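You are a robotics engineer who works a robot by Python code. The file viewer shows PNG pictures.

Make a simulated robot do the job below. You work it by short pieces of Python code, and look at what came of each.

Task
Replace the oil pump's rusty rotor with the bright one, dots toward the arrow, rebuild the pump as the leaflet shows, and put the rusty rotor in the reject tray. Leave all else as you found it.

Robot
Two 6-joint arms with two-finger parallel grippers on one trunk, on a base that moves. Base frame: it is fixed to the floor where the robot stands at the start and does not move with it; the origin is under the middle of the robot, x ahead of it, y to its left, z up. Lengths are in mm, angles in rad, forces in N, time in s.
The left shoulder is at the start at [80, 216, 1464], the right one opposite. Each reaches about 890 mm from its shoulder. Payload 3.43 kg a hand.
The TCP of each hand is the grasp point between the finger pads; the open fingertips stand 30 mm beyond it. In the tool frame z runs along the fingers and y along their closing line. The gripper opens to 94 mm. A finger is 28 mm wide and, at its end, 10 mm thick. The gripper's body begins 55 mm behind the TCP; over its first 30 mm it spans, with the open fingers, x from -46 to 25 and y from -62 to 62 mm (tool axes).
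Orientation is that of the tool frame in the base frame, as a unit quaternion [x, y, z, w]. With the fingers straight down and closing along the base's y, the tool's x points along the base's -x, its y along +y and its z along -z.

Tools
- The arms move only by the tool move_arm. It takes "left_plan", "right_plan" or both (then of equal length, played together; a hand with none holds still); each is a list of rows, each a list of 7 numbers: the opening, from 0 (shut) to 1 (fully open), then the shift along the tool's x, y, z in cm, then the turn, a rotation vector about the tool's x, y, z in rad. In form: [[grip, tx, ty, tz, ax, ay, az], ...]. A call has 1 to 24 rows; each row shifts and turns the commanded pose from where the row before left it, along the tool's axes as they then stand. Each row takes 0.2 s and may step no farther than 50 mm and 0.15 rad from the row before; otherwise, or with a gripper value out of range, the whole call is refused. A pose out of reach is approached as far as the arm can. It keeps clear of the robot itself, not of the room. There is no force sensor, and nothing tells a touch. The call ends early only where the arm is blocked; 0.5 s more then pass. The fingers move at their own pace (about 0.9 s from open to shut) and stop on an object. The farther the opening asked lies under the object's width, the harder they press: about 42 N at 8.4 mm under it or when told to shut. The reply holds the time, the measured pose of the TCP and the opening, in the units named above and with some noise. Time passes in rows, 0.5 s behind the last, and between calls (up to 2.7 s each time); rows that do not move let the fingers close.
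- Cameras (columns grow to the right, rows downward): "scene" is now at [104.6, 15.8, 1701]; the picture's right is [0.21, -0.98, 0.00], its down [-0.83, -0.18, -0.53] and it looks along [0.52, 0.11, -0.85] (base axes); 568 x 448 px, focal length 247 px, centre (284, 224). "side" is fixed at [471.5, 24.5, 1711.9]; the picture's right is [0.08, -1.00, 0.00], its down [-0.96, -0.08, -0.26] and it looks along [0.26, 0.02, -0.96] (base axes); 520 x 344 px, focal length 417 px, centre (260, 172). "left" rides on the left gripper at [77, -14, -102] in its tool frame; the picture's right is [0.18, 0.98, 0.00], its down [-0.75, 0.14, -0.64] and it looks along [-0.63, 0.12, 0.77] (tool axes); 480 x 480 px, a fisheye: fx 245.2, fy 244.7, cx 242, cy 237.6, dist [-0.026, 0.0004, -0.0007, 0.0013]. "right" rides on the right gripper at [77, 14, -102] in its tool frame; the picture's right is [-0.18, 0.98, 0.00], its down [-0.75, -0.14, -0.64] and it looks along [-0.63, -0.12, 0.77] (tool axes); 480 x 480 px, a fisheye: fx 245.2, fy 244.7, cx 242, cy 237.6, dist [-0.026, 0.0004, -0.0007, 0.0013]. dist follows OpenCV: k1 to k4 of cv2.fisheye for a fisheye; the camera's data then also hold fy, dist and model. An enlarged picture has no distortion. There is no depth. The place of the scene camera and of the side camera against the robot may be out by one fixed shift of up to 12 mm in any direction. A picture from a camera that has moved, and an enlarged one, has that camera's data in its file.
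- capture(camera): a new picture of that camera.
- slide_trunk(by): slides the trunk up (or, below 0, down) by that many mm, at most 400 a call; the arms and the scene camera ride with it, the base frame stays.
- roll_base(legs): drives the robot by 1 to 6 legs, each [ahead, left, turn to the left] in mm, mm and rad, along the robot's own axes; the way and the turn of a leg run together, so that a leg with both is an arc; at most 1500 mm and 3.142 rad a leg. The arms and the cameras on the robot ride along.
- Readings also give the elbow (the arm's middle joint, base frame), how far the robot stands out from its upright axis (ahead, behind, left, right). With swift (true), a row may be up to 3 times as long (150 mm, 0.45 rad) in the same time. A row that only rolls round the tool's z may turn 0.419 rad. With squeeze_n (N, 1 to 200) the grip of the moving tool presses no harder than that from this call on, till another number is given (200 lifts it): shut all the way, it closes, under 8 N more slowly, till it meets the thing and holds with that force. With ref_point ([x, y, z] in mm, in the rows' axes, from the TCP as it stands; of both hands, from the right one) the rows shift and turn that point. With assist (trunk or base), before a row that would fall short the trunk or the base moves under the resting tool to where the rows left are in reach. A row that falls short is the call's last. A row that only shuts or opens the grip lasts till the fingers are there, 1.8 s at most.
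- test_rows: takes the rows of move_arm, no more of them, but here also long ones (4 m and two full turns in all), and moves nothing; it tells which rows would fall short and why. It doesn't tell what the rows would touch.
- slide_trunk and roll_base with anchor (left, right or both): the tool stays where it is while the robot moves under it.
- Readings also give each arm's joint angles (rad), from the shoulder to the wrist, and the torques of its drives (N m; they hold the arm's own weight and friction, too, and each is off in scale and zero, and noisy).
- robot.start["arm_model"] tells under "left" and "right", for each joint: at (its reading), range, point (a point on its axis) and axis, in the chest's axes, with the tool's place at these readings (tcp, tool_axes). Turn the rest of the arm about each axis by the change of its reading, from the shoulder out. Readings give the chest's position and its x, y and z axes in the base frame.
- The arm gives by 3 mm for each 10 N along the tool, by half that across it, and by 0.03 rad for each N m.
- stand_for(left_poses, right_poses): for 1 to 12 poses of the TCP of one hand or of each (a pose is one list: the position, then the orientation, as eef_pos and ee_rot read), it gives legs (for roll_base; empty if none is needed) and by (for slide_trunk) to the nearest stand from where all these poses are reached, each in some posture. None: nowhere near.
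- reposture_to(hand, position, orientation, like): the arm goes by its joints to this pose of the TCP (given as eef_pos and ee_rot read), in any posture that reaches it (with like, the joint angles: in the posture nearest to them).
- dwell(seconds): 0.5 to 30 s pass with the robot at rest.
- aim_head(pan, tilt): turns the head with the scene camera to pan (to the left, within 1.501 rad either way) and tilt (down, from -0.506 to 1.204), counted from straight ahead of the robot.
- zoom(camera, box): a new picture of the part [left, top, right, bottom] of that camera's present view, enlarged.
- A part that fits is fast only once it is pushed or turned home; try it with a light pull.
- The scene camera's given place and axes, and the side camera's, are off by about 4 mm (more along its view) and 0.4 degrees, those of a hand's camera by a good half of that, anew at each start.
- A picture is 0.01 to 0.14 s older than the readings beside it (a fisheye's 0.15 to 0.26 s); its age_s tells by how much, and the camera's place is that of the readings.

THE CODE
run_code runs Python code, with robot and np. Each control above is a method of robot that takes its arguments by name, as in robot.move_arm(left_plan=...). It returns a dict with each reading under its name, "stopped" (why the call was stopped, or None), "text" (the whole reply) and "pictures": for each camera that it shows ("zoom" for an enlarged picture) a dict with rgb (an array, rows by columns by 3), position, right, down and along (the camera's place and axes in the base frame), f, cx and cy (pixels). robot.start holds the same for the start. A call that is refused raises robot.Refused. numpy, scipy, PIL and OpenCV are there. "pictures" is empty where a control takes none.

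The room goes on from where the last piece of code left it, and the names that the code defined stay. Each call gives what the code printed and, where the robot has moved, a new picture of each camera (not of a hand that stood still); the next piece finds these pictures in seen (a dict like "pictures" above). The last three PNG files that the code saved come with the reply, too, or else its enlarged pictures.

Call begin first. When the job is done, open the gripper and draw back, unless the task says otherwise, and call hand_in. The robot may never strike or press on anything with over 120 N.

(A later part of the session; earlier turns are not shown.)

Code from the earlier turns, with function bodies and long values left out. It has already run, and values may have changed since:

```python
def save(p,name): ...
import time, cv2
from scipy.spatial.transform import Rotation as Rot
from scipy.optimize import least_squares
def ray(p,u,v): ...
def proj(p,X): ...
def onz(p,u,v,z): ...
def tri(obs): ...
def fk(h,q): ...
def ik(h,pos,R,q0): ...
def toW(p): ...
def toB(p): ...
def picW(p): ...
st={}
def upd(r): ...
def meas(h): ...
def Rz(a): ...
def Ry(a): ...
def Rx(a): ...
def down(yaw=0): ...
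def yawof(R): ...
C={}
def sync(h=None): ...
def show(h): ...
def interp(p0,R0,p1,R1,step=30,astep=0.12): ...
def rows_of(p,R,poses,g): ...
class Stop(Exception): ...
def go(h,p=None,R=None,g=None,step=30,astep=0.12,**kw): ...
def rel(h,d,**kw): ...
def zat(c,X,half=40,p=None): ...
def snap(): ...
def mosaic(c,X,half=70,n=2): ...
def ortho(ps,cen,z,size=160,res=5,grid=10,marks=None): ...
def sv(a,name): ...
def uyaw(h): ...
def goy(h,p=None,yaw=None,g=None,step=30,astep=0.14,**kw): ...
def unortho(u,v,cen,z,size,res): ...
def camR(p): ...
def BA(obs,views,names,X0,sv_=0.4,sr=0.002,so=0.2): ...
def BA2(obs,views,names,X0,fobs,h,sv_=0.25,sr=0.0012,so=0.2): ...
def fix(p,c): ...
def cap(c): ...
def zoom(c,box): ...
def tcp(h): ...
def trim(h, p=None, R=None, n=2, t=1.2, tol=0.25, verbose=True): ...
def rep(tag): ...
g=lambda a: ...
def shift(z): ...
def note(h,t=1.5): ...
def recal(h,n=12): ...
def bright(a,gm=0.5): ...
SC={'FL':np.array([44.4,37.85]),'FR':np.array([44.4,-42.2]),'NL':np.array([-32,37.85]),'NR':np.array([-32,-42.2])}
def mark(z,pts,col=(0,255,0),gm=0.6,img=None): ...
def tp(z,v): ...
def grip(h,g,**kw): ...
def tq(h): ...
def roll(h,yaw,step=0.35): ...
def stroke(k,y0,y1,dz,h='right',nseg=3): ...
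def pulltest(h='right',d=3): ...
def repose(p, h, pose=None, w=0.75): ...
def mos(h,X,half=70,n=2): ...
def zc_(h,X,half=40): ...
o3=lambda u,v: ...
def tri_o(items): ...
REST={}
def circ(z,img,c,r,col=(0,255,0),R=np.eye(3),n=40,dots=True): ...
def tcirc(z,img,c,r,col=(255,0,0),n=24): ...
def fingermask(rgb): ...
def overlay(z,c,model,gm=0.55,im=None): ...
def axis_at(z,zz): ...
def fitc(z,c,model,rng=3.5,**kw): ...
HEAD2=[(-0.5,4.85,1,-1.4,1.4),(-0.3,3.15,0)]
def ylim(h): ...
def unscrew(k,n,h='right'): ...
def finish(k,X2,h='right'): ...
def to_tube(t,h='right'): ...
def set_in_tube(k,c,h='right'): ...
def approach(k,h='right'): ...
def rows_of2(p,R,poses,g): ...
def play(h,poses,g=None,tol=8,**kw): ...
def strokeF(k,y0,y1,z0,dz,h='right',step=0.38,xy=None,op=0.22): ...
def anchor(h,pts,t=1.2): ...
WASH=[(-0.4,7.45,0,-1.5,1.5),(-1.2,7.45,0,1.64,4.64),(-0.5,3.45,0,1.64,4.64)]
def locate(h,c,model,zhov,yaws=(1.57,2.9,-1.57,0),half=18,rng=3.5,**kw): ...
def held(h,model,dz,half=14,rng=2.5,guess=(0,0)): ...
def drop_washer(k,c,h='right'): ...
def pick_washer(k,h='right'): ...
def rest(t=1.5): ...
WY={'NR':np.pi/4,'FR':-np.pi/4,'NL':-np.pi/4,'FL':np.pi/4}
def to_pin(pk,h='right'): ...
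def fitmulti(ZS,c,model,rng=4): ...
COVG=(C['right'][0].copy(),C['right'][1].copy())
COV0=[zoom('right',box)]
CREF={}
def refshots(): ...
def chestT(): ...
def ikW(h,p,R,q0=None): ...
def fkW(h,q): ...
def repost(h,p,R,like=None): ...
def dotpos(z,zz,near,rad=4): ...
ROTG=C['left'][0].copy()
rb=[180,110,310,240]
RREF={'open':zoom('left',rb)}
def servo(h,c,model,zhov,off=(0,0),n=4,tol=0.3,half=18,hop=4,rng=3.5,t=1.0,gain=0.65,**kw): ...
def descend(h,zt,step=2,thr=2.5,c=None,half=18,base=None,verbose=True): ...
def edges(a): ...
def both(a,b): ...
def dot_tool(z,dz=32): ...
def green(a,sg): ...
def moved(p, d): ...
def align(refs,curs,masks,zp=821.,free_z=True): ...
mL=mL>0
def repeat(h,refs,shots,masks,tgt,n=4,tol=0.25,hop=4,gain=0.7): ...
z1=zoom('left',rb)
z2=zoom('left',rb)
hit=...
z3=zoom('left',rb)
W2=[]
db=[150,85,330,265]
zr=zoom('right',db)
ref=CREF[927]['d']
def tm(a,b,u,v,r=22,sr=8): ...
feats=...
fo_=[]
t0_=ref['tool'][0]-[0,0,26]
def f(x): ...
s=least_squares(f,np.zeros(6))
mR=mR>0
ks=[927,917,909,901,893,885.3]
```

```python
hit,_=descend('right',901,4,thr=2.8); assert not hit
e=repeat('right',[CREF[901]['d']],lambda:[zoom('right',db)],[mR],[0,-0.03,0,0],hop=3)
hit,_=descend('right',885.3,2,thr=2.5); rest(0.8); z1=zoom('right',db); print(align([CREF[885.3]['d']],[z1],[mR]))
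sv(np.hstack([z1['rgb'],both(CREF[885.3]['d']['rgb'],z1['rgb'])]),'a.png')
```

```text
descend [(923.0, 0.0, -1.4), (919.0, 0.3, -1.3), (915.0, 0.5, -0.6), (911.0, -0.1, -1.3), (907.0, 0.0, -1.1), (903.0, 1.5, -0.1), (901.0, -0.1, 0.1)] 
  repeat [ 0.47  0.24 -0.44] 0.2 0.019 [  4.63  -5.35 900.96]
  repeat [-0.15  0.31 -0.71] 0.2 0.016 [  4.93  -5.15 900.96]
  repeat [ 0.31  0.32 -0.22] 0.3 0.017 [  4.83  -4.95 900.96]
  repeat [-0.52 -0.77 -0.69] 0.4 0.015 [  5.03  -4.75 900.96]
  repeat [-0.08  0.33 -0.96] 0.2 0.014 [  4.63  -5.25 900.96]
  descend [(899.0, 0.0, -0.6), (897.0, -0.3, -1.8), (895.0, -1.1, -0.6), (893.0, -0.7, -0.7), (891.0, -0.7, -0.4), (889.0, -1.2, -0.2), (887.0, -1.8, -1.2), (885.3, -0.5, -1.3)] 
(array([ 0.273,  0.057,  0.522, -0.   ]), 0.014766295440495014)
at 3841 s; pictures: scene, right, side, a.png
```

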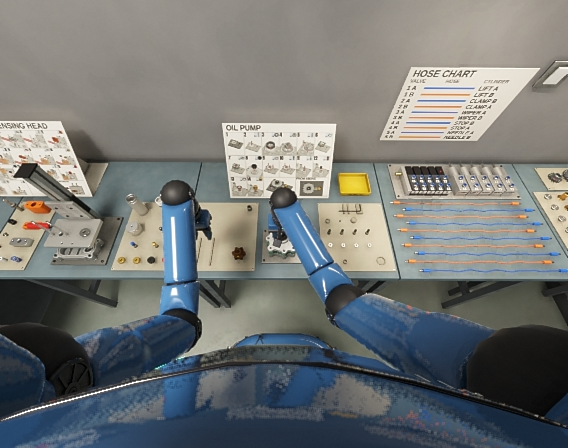

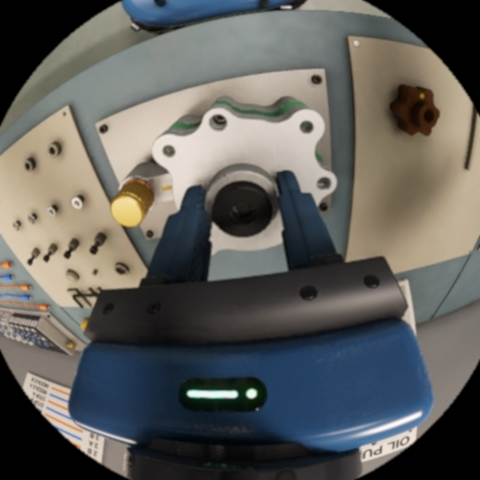

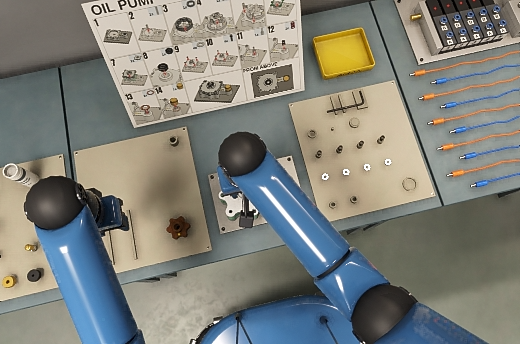

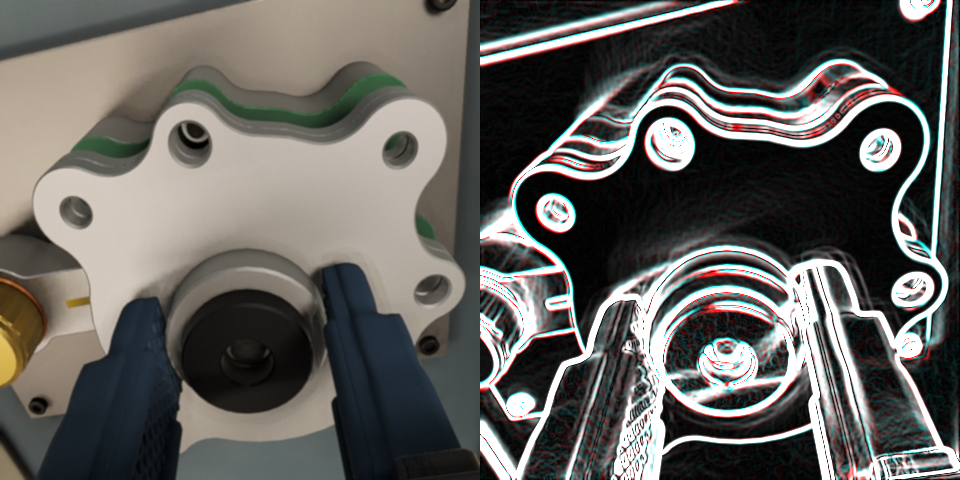

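```python
hit,_=descend('right',865,2,thr=4.0); rest(0.6); z1=zoom('right',db)
sv(np.hstack([z1['rgb'],both(COV0[1]['rgb'],z1['rgb'])]),'a.png'); save(zat('left',[6,20,830],30),'b.png')
```

```text
descend [(883.3, 0.0, -0.6), (881.3, 1.4, -1.9), (879.3, 0.2, 0.0), (877.3, 1.3, -1.2), (875.3, 1.3, -0.7), (873.3, -0.2, -0.6), (871.3, 1.0, -1.0), (869.3, 0.5, 0.1), (867.3, -3.4, 1.6), (865.3, -6.0, 3.6)] HIT
at 3848 s; pictures: scene, right, side, a.png, b.png
```

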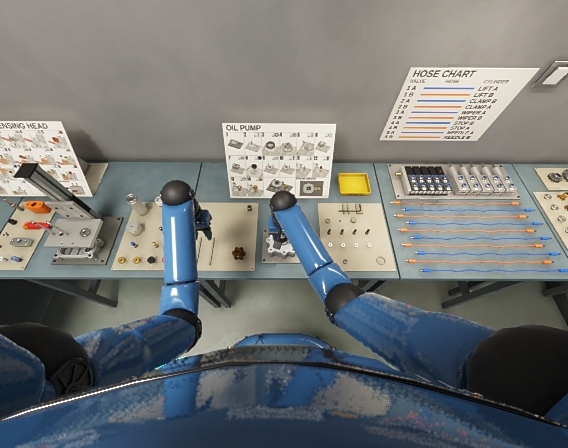

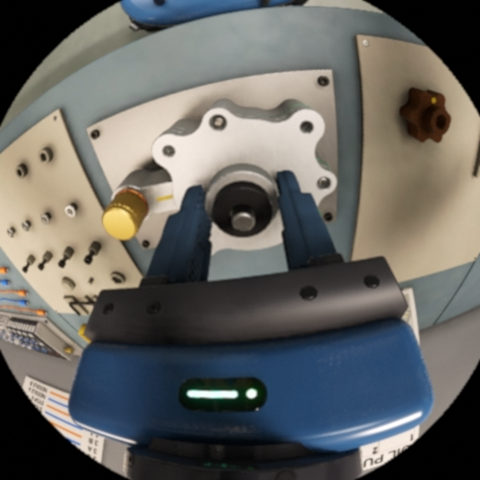

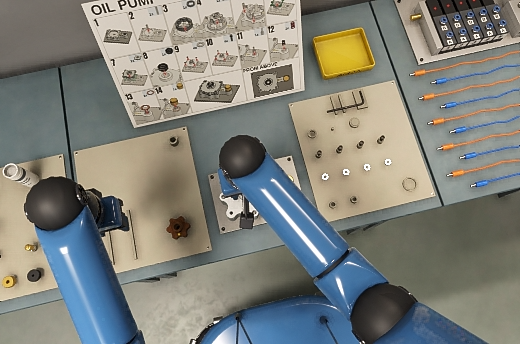

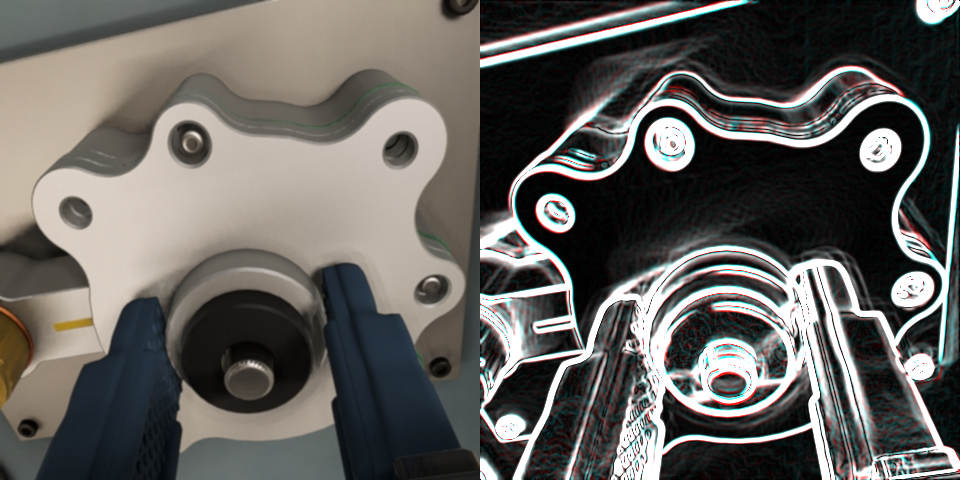

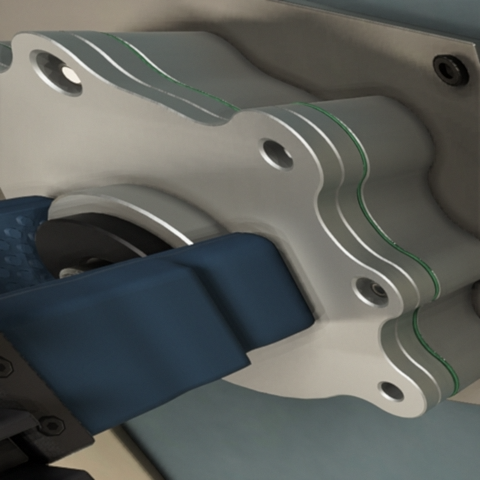

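```python
go('right',[*C['right'][0][:2],869]); grip('right',0.62); rest(0.5); go('right',[*C['right'][0][:2],896],step=6)
grip('right',0.18); rest(1); sb=[190,140,290,240]; a0=zoom('right',sb)
hit,_=descend('right',880,1.5,thr=10.0); rest(0.5)
go('right',[*C['right'][0][:2],896],step=3); rest(1.2); a1=zoom('right',sb)
sv(np.hstack([bright(a0['rgb'],0.7),bright(a1['rgb'],0.7),both(a0['rgb'],a1['rgb'])]),'a.png')
goy('right',[*C['right'][0][:2],910],g=0.24)
anchor('right',(([5,-40,910],0),([5,-100,905],0.3),([5,-150,900],-0.3),([5,-187,880],0.2),([5.4,-187,860],0)))
```

```text
descend [(894.5, 0.0, 0.7), (893.0, 0.4, -0.1), (891.5, 0.9, 0.3), (890.0, 1.5, -0.3), (888.5, -1.4, 1.1), (887.0, -3.1, 2.2), (885.5, -6.0, 3.7), (884.0, -8.3, 5.2), (882.5, -10.3, 6.7)] HIT
recal right 5 [ 0.69  0.55 -0.46] [ 1.8  4.1 -2.4] sd [0.38 0.38 0.47] [0.9 1.7 2.4]
at 3874 s; pictures: scene, right, side, a.png
```

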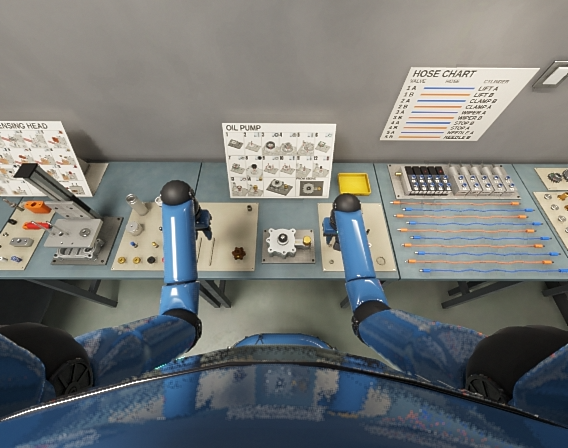

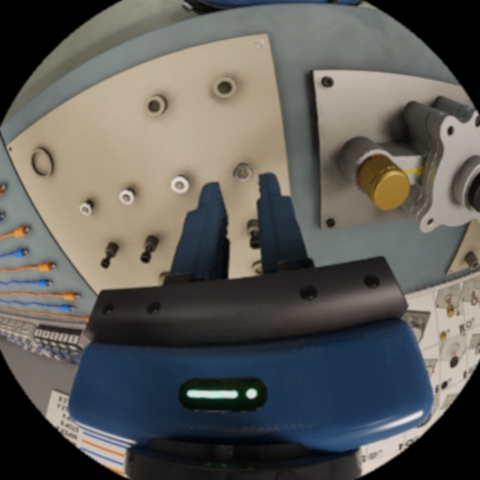

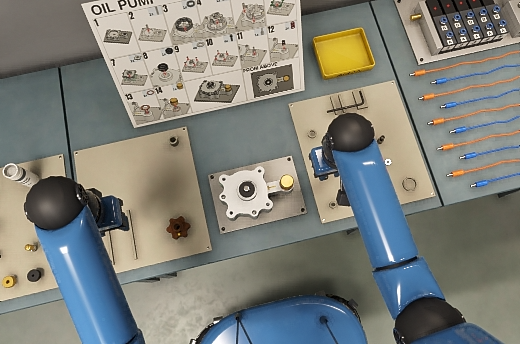

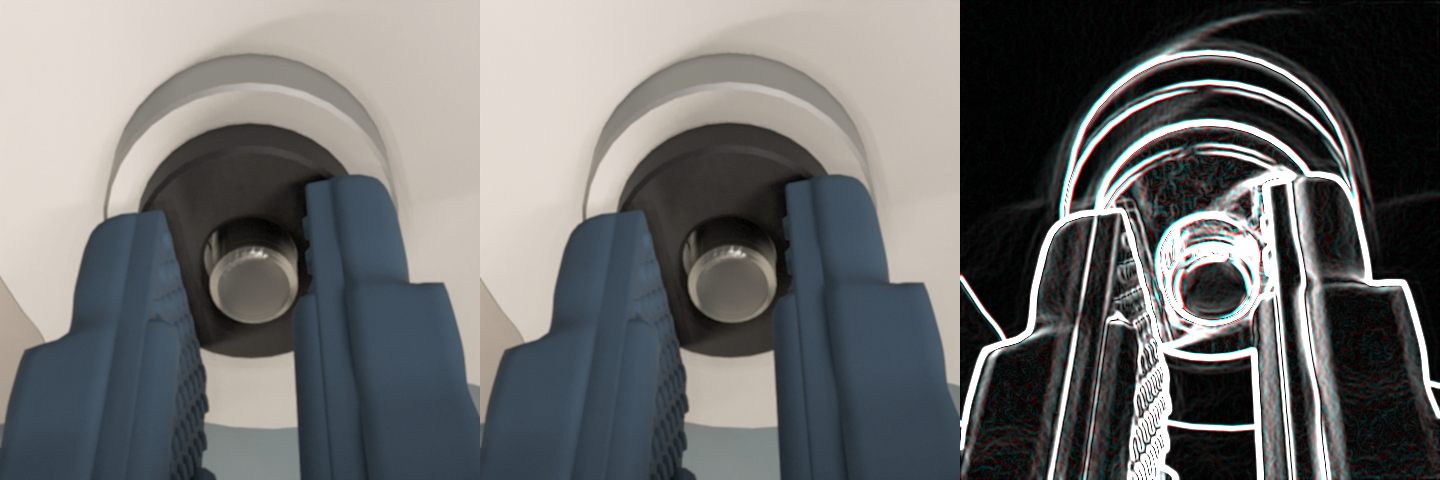

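```python
def washer_from_pin(pk,h='right'):
    xy=np.array([5.4,REST[pk][1]-0.3])
    goy(h,[*xy,max(C[h][0][2],860)],0,g=0.24); 
    X,im=locate(h,[*xy,794.5],WASH,836,yaws=(2.0,-2.0,0),half=14,rng=4.5); assert abs(X[2]-794.5)<2.5
    z,c,e=servo(h,X,WASH,830,half=14,tol=0.4,n=3)
    go(h,[*C[h][0][:2],X[2]+28.3],step=3); rest(0.6)
    w=grip(h,0,squeeze_n=14); rest(0.5); rel(h,[0,0,4],step=1.5); rel(h,[0,0,26],step=5); rest(0.5)
    off,sc,imh=held(h,WASH,28.0); print('held',w,st[h+'_grip_width'],off,sc); assert 13<st[h+'_grip_width']<15.5
    return off,np.hstack([overlay(z,c,WASH,0.6),imh])
off,im1=washer_from_pin('p1')
HOLE=[(0,4.2,0),(-0.8,3.35,0,1.64,4.64)]
def over_hole(k,h='right',zh=893):
    y=WY[k]; goy(h,[*C[h][0][:2],905],step=15); goy(h,[*SC[k],905],y+2.0,step=20)
    return locate(h,[*SC[k],836.5],HOLE,zh,yaws=(y+2.0,y-1.6,y),half=16,rng=4)
X,im=over_hole('NR'); sv(im1,'a.png'); sv(im,'b.png')
```

```text
view 2.0 [   6.   -186.34  794.5 ] 0.84
  view -2.0 [   6.42 -186.55  794.5 ] 0.83
  view 0 [   6.9  -185.92  794.5 ] 0.93
  located [   6.41 -186.25  794.92] [0.46, 0.18, 0.44]
  servo [0.76 1.82] 0.95 [   5.4  -187.75  829.99]
  servo [ 0.3  -0.36] 0.94 [   6.2  -185.95  829.99]
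held 13.5 13.4 [-0.11 -0.16] 0.6513336996237437
  view 2.79 [-32.28 -41.04 836.5 ] 0.79
  view -0.81 [-32.85 -41.79 836.5 ] 0.87
  view 0.79 [-32.61 -42.09 836.5 ] 0.71
  located [-32.55 -41.63 836.32] [0.66, 0.35, 0.4]
at 3920 s; pictures: scene, right, side, a.png, b.png
```

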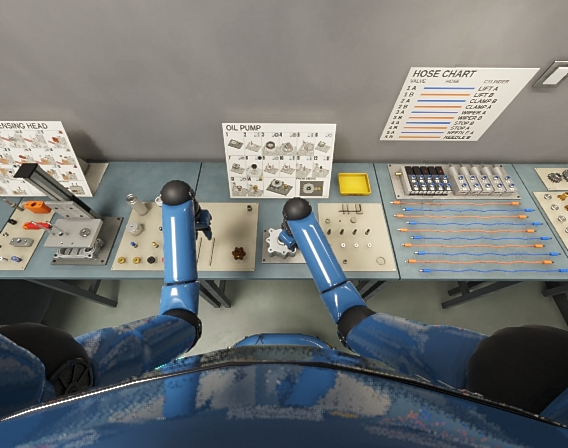

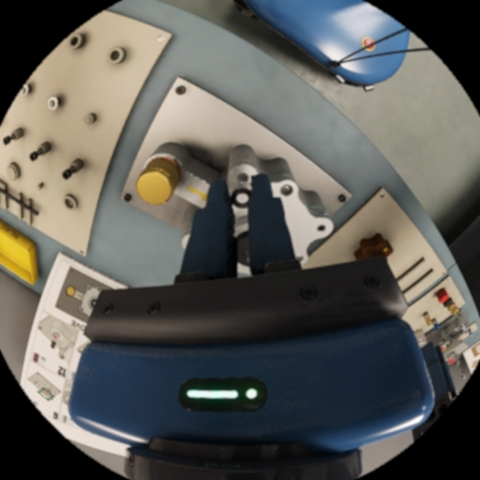

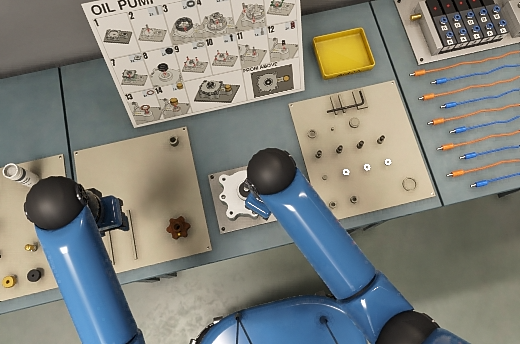

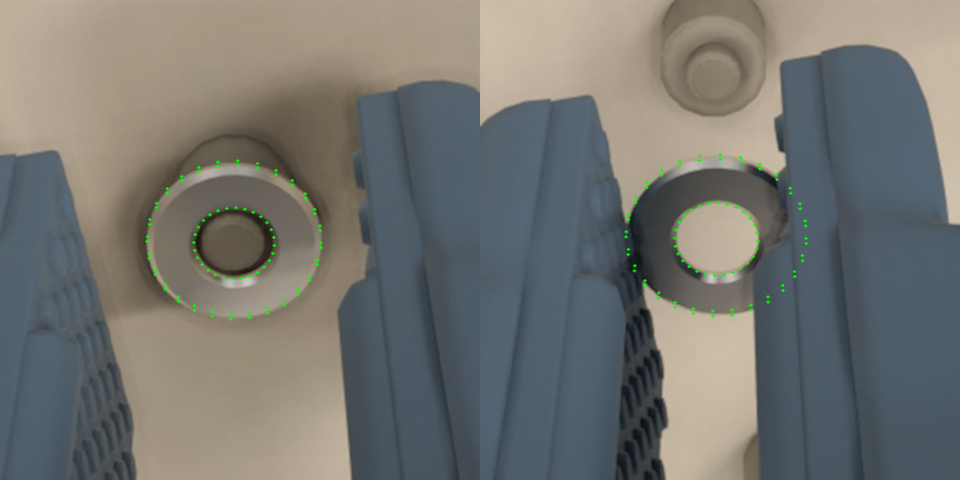

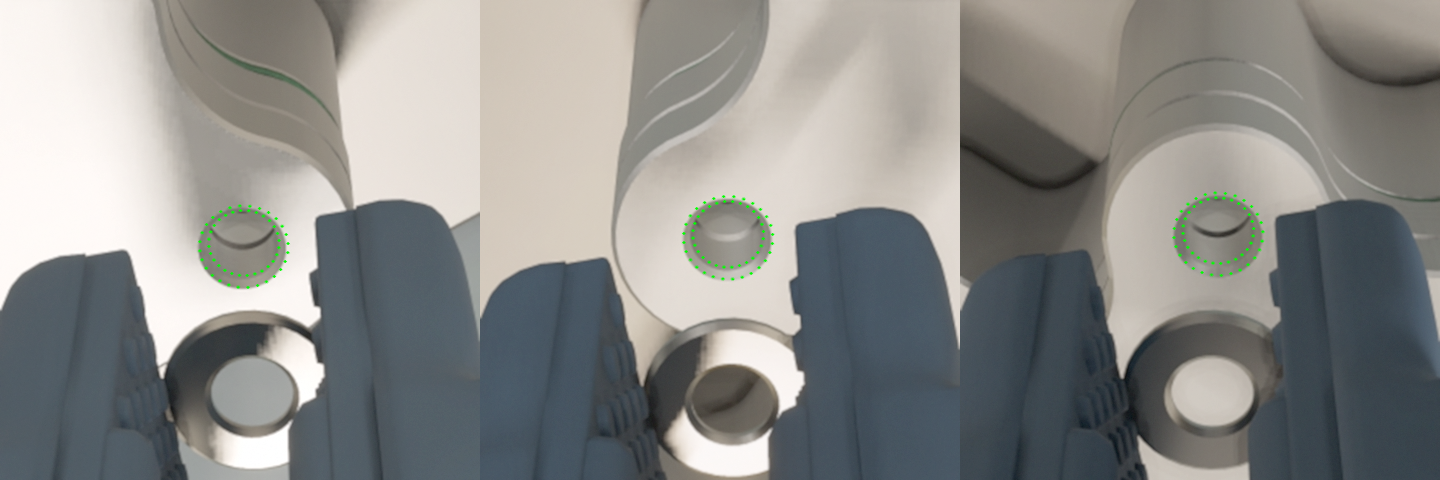

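```python
HOLE=[(0,4.15,1),(0,4.15,0)]
HX={}
def lay_washer(k,X,off,h='right'):
    z,c,e=servo(h,X,HOLE,X[2]+51,off=off,half=16,tol=0.25,n=5)
    go(h,[*C[h][0][:2],X[2]+35],step=5); rest(0.6)
    hit,_=descend(h,X[2]+29.6,1.4,thr=2.0); rest(0.5); a=zat(h,c,12)['rgb']; HX[k]=np.array([*C[h][0][:2],X[2]])
    grip(h,0.24); rest(0.5); rel(h,[0,0,8],step=3); rest(0.5); b=zat(h,c,12)['rgb']
    return np.hstack([overlay(z,c,HOLE,0.7),bright(a,0.7),bright(b,0.7)])
im=lay_washer('NR',X,off); sv(im,'a.png')
```

```text
servo [-1.01  0.25] 0.69 [-31.99 -42.26 887.34]
  servo [-0.33  0.15] 0.65 [-32.62 -42.04 887.34]
  servo [0.65 0.45] 0.65 [-32.83 -41.97 887.34]
  servo [-0.4   0.09] 0.63 [-32.41 -41.69 887.34]
  servo [-0.48 -0.02] 0.72 [-32.62 -41.62 887.34]
  servo [0.31 0.96] 0.63 [-32.91 -41.62 887.34]
  descend [(869.9, 0.0, -0.3), (868.5, 0.3, 0.4), (867.1, -0.1, 0.2), (865.9, -2.2, 1.3)] HIT
at 3938 s; pictures: scene, right, side, a.png
```

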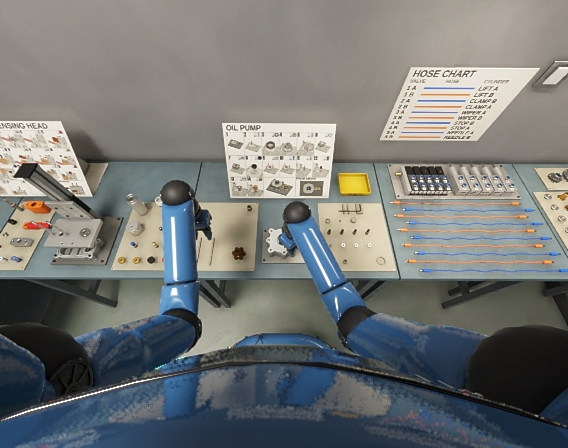

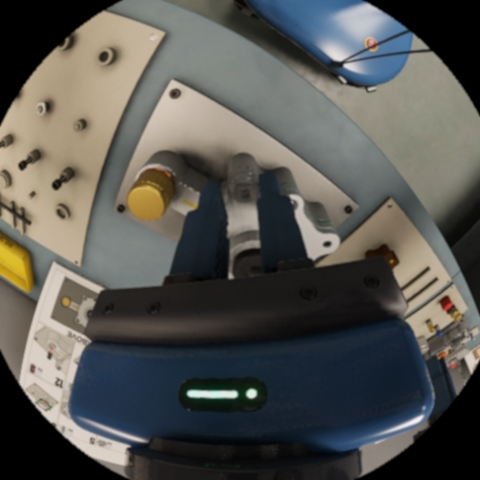

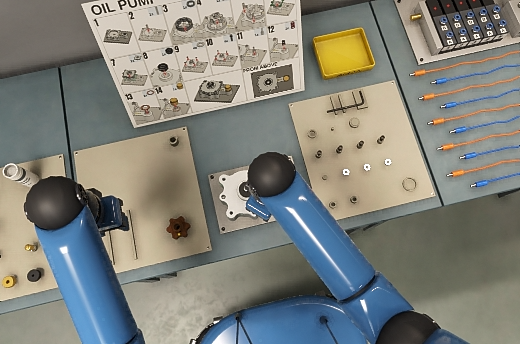

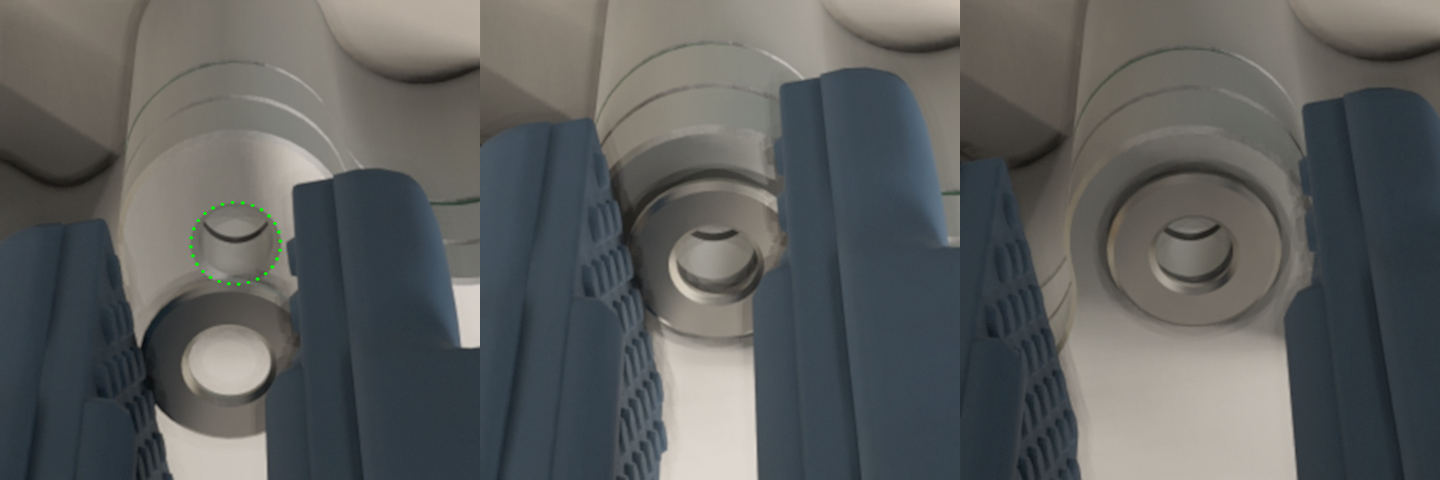

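```python
def servo2(h,c,model,zhov,off=(0,0),n=3,half=18,hop=4,rng=3.5,t=1.0,**kw):
    c=np.array(c,float); est=[]
    if abs(C[h][0][2]-zhov)>0.1: go(h,[*C[h][0][:2],zhov],step=10)
    for i in range(n):
        rest(t); z=zc_(h,c,half); c,sc=fitc(z,c,model,rng,**kw)
        e=(c-axis_at(z,c[2])-z['tool'][1]@np.array([*off,0]))[:2]; est.append(C[h][0][:2]+e)
        p=np.array([*np.mean(est,0),C[h][0][2]]); play(h,interp(*C[h],p+[0,0,hop],C[h][1])+[(p+[0,0,hop],C[h][1]),(p,C[h][1])])
    print('  servo2',np.round(est,2).tolist(),round(sc,2)); return z,c,e
def lay_washer(k,X,off,h='right'):
    go(h,[*X[:2],C[h][0][2]-2])
    z,c,e=servo2(h,X,HOLE,X[2]+52,off=off,half=16,rng=2.5)
    go(h,[*C[h][0][:2],X[2]+35],step=5); rest(0.6)
    hit,_=descend(h,X[2]+29.6,1.4,thr=2.0); rest(0.5); HX[k]=np.array([*C[h][0][:2],X[2]])
    grip(h,0.24); rest(0.5); rel(h,[0,0,8],step=3); rest(0.5); b=zat(h,c,12)['rgb']
    return np.hstack([overlay(z,c,HOLE,0.7),bright(b,0.7)])
def do_washer(k,pk):
    goy('right',[*C['right'][0][:2],905],step=15); goy('right',[5.4,REST[pk][1],900],0,step=25); goy('right',[5.4,REST[pk][1],860],0,step=20)
    off,im1=washer_from_pin(pk); X,im=over_hole(k); assert abs(X[2]-836.5)<2
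    return np.hstack([im1[:,480:],lay_washer(k,X,off)])
sv(do_washer('FR','p2'),'a.png')
```

```text
view 2.0 [   5.52 -235.72  794.5 ] 0.83
  view -2.0 [   5.25 -236.02  794.5 ] 0.81
  view 0 [   5.82 -236.08  794.5 ] 0.94
  located [   5.51 -235.94  794.96] [0.08, 0.16, 0.11]
  servo [0.95 1.18] 0.95 [   5.43 -237.22  829.97]
  servo [-0.4  0.1] 0.95 [   6.43 -236.02  829.97]
  servo [-0.37  0.07] 0.95 [   6.13 -235.92  829.97]
held 14.3 14.3 [0.31 0.08] 0.7100061178207397
  view 1.21 [ 43.28 -41.43 836.5 ] 0.92
  view -2.39 [ 42.83 -41.52 836.5 ] 0.98
  view -0.79 [ 42.8  -41.85 836.5 ] 0.92
  located [ 42.95 -41.59 836.84] [0.24, 0.15, 0.27]
  servo2 [[42.94, -41.76], [42.49, -41.64], [43.1, -41.53]] 0.91
  descend [(870.4, 0.0, -1.4), (869.0, 0.0, 0.1), (867.6, 0.2, -0.8), (866.4, -4.5, 0.4)] HIT
at 4003 s; pictures: scene, right, side, a.png
```

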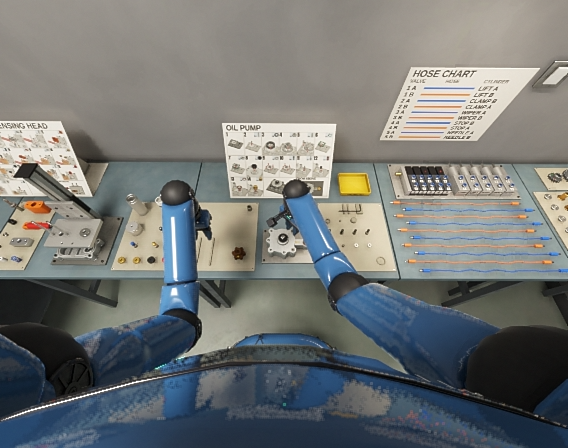

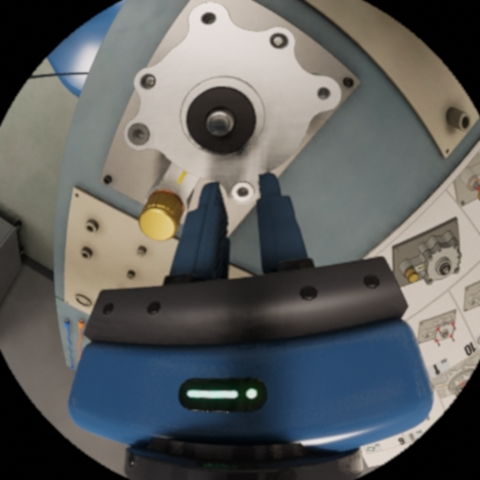

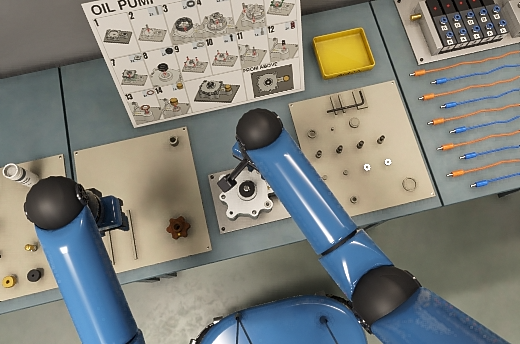

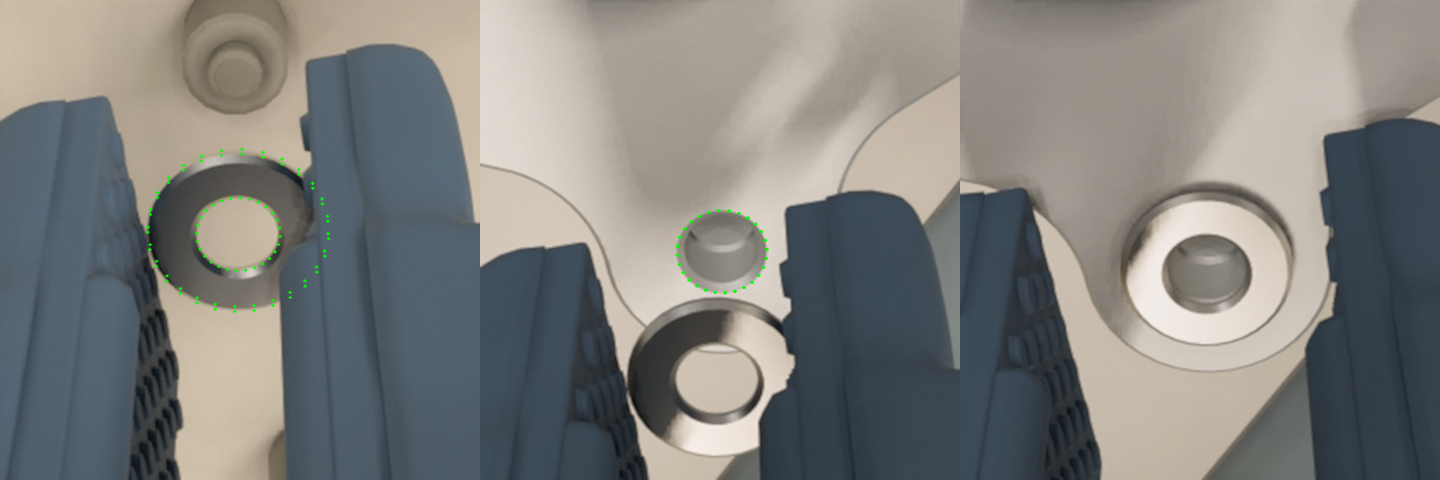

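```python
a=do_washer('NL','p3'); b=do_washer('FL','p4'); sv(np.vstack([a,b]),'a.png')
```

```text
view 2.0 [   5.79 -285.29  794.5 ] 0.85
  view -2.0 [   5.25 -285.59  794.5 ] 0.84
  view 0 [   6.42 -285.5   794.5 ] 0.94
  located [   5.77 -285.43  795.24] [0.24, 0.34, 0.22]
  servo [0.15 1.23] 0.95 [   5.41 -286.6   829.95]
  servo [0.06 0.23] 0.94 [   5.51 -285.8   829.95]
held 13.6 13.5 [0.13 0.11] 0.6756999293963114
  view 1.21 [-32.94  38.35 836.5 ] 0.93
  view -2.39 [-32.97  37.96 836.5 ] 0.99
  view -0.79 [-33.    38.14 836.5 ] 0.95
  located [-32.98  38.16 836.69] [0.1, 0.17, 0.09]
  servo2 [[-32.99, 38.22], [-33.55, 38.13], [-33.33, 38.01]] 0.98
  descend [(870.3, 0.0, -1.3), (868.9, -0.5, -0.9), (867.5, 0.2, 1.1), (866.3, -1.5, 1.9)] 
  view 2.0 [   5.55 -336.46  794.5 ] 0.87
  view -2.0 [   6.54 -336.1   794.5 ] 0.81
  view 0 [   6.09 -336.7   794.5 ] 0.93
  located [   6.04 -336.47  794.28] [0.52, 0.46, 0.29]
  servo [ 1.81 -0.54] 0.94 [   5.35 -336.14  830.04]
  servo [0.13 0.09] 0.93 [   7.15 -336.64  830.04]
held 13.5 13.4 [ 0.55 -0.13] 0.6990378499031067
  view 2.79 [ 42.41  38.74 836.5 ] 0.99
  view -0.81 [ 42.65  37.96 836.5 ] 0.93
  view 0.79 [ 42.17  38.41 836.5 ] 0.68
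  located [ 42.39  38.39 836.84] [0.31, 0.3, 0.33]
  servo2 [[42.91, 38.94], [42.78, 39.39], [42.16, 39.42]] 0.6
  descend [(870.5, 0.0, -1.2), (869.1, -0.0, -0.4), (867.7, 0.4, -0.1), (866.5, -1.9, 0.6)]
at 4132 s; pictures: scene, right, side, a.png
```

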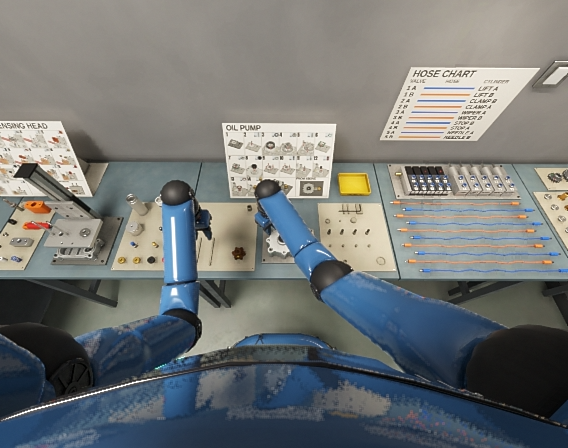

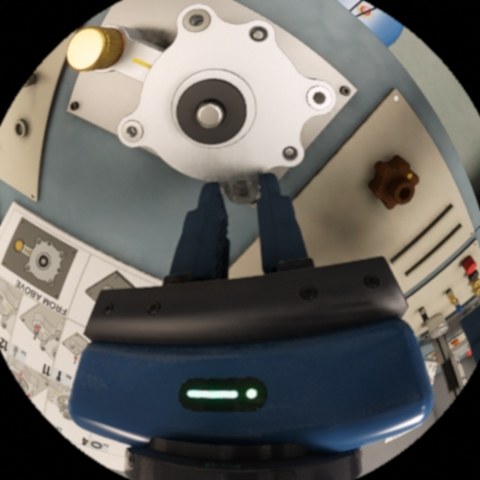

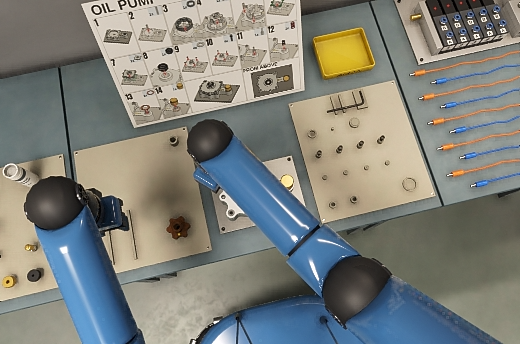

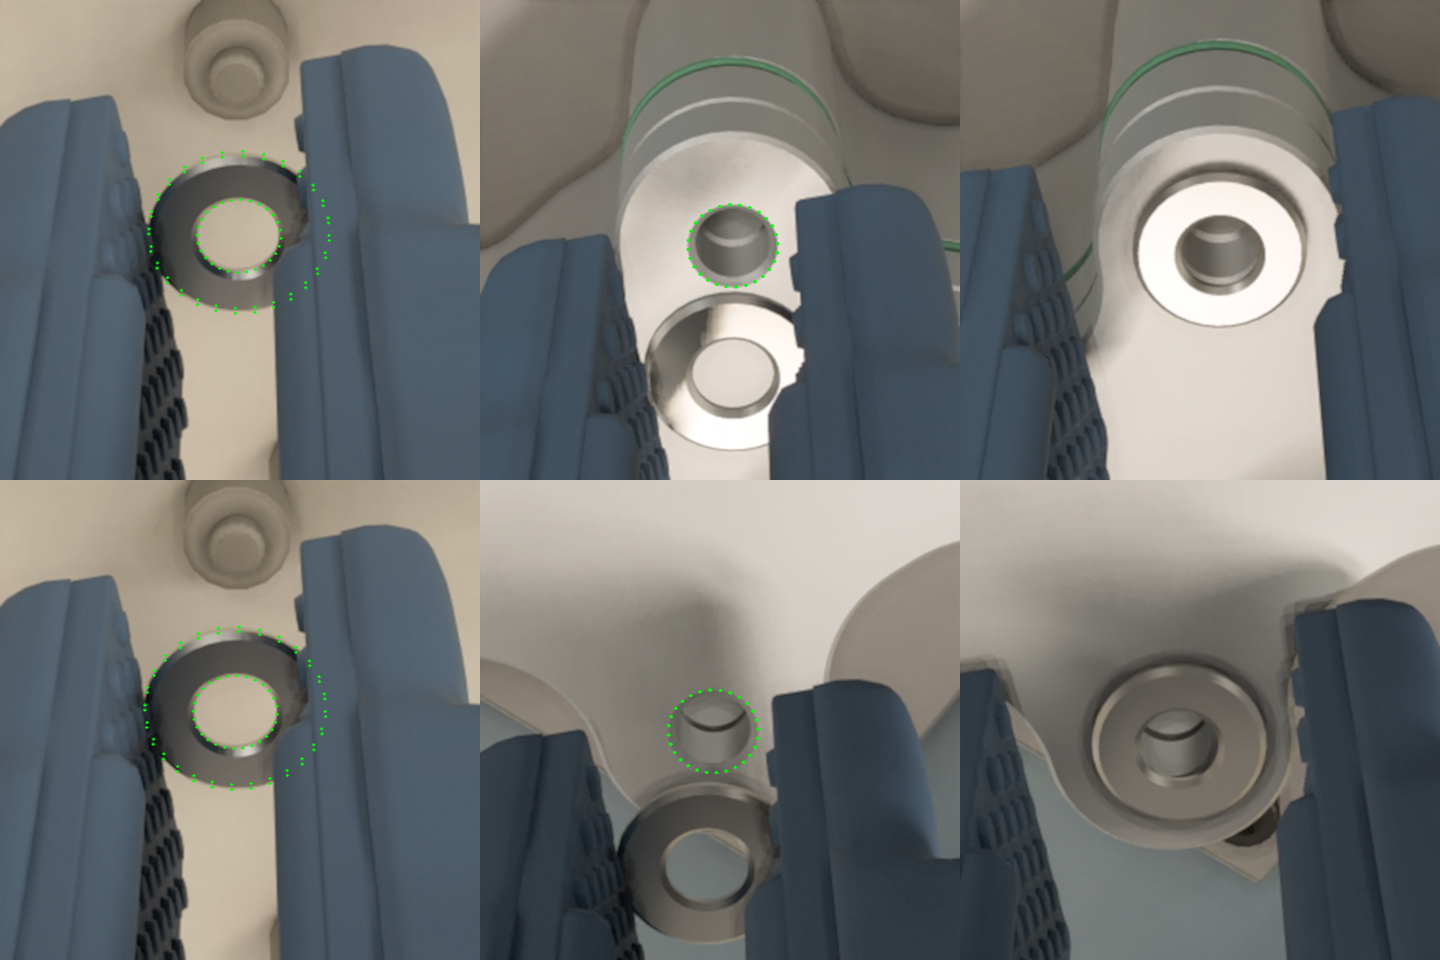

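```python
goy('right',[*C['right'][0][:2],905],step=10); ims=[]
def topview(k,zz,h='right',half=14,size=24):
    goy(h,[HX[k][0]+75.4,HX[k][1]-14,902],0); note(h,1.2); return bright(ortho(zc_(h,[*HX[k][:2],zz],half+6),HX[k][:2],zz,size,16,grid=0),0.6)
for k in ('FL','FR','NR','NL'): ims.append(topview(k,837.5))
sv(np.hstack(ims),'a.png'); recal('right',8)
```

```text
recal right 8 [ 1.78 -0.23  0.31] [ 0.1 -1.5 -5. ] sd [0.44 0.9  0.64] [1.2 2.4 1.6]
at 4142 s; pictures: scene, right, side, a.png
```

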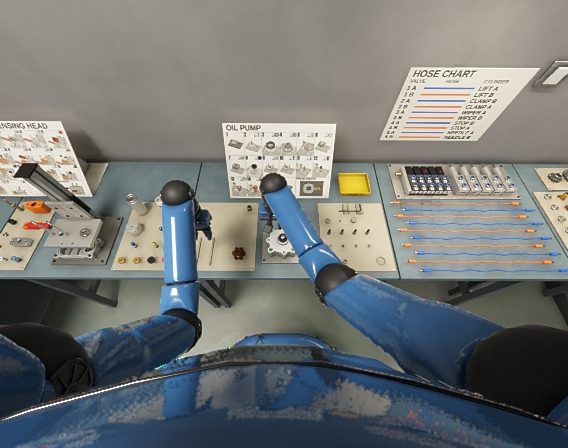

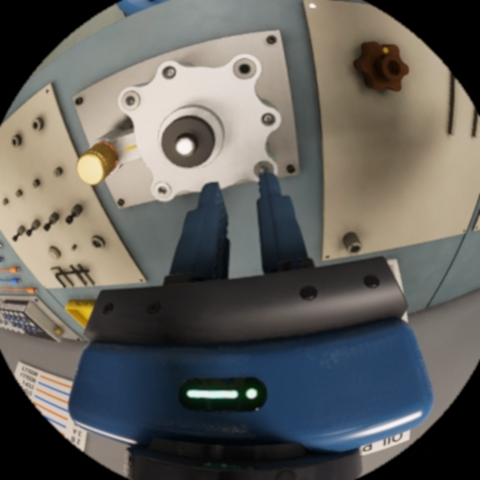

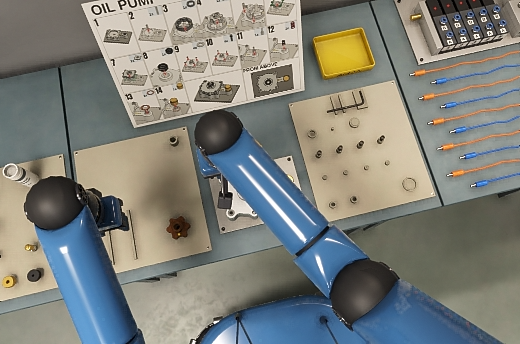

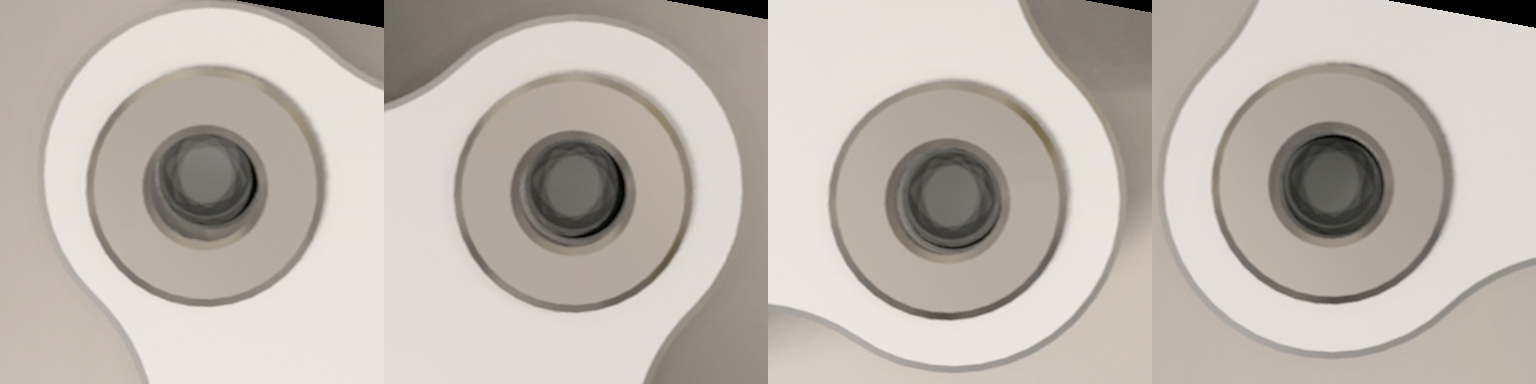

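```python
def screw_from_tube(tk,h='right'):
    xy=np.array([60.0,REST[tk][1]])
    goy(h,[*C[h][0][:2],905],step=15,g=0.22); goy(h,[*xy,900],0,step=25); goy(h,[*xy,860],0,step=20)
    X,im=locate(h,[*xy,814],HEAD2,852,yaws=(2.0,-2.0,0),half=14,rng=4.5); assert abs(X[2]-814)<3
    go(h,[*X[:2],850]); z,c,e=servo2(h,X,HEAD2,847,half=14,n=2,rng=2.5)
    go(h,[*C[h][0][:2],X[2]+24.3],step=3); rest(0.6)
    w=grip(h,0,squeeze_n=200); rest(0.5); rel(h,[0,0,15],step=3); rel(h,[0,0,25],step=8); rest(0.5); print('held',w,st[h+'_grip_width']); assert 7.5<st[h+'_grip_width']<10
    p=cap(h); zt=zat(h,tp(p,[0,0,38]),20,p); im=bright(zt['rgb'],0.55).copy()
    for zz,r in ((24.8,4.85),(30.3,5),(51.5,3)): tcirc(zt,im,[0,0,zz],r)
    return np.hstack([overlay(z,c,HEAD2,0.5),im])
def over_washer(k,h='right'):
    goy(h,[*C[h][0][:2],935],step=15); goy(h,[*SC[k],935],0,step=20)
    X,im=locate(h,[*SC[k],838],WASH,912,yaws=(2.2,-1.9,0.1),half=16,rng=4); assert abs(X[2]-838)<2.5
    go(h,[*X[:2],909]); z,c,e=servo2(h,X,WASH,X[2]+66,half=16,rng=2.5)
    go(h,[*C[h][0][:2],X[2]+53.5],step=4); rest(0.7); b=zat(h,c,14)
    return X,np.hstack([overlay(z,c,WASH,0.6),bright(b['rgb'],0.6)])
im1=screw_from_tube('t1'); XW,im2=over_washer('NR'); sv(np.hstack([im1,im2]),'a.png')
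```

```text
view 2.0 [  60.93 -185.31  814.  ] 0.99
  view -2.0 [  60.24 -186.42  814.  ] 0.81
  view 0 [  61.26 -185.88  814.  ] 0.88
  located [  60.79 -185.86  815.04] [0.27, 0.22, 0.11]
  servo2 [[61.4, -185.87], [60.4, -185.86]] 0.81
held 8.5 8.5
  view 2.2 [-32.19 -41.19 838.  ] 0.94
  view -1.9 [-32.16 -40.8  838.  ] 0.94
  view 0.1 [-31.62 -41.91 838.  ] 0.83
  located [-32.02 -41.32 838.2 ] [0.13, 0.58, 0.64]
  servo2 [[-32.08, -42.18], [-31.59, -42.13], [-31.91, -42.15]] 0.68
at 4205 s; pictures: scene, right, side, a.png
```

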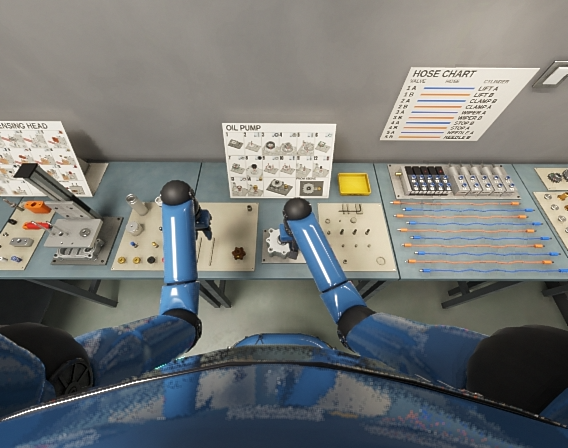

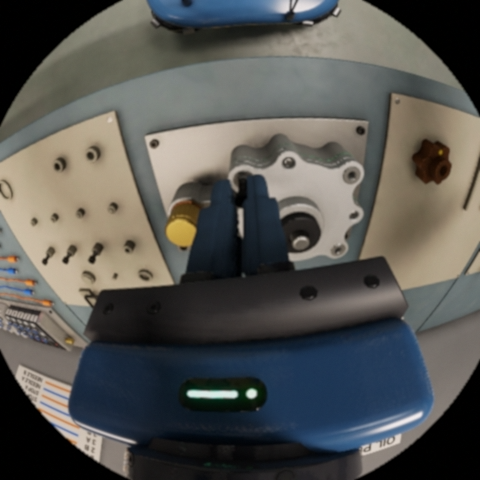

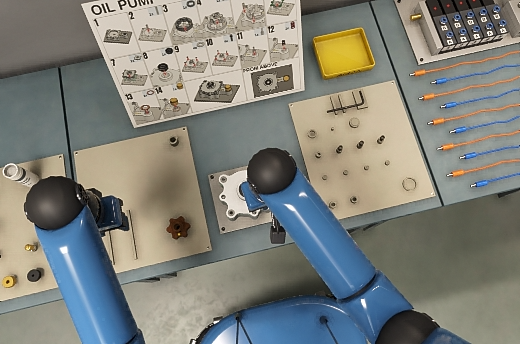

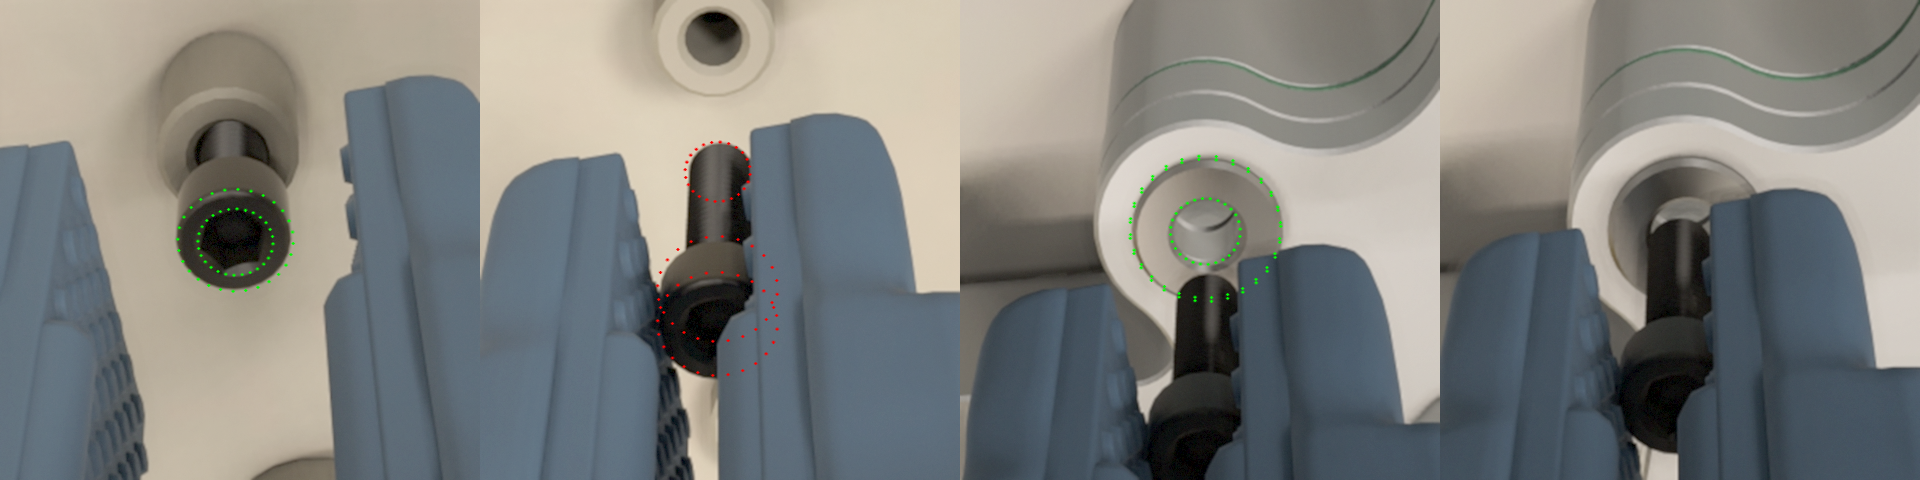

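```python
hit,ims=descend('right',XW[2]+31,2,thr=2.6,c=XW,half=14); print(C['right'][0][2]-XW[2])
sv(np.hstack(ims[-4:]),'a.png')
```

```text
descend [(889.7, 0.0, 0.5), (887.7, -0.6, -1.3), (885.7, -0.2, -0.7), (883.7, -0.4, -0.8), (881.7, -0.2, 0.5), (879.7, -0.4, -0.8), (877.7, -0.1, 0.1), (875.7, -0.5, -0.8), (873.7, -0.9, -1.5), (871.7, -0.8, 0.9), (869.7, -3.9, 2.9)] HIT
31.545034575338605
at 4212 s; pictures: scene, right, side, a.png
```

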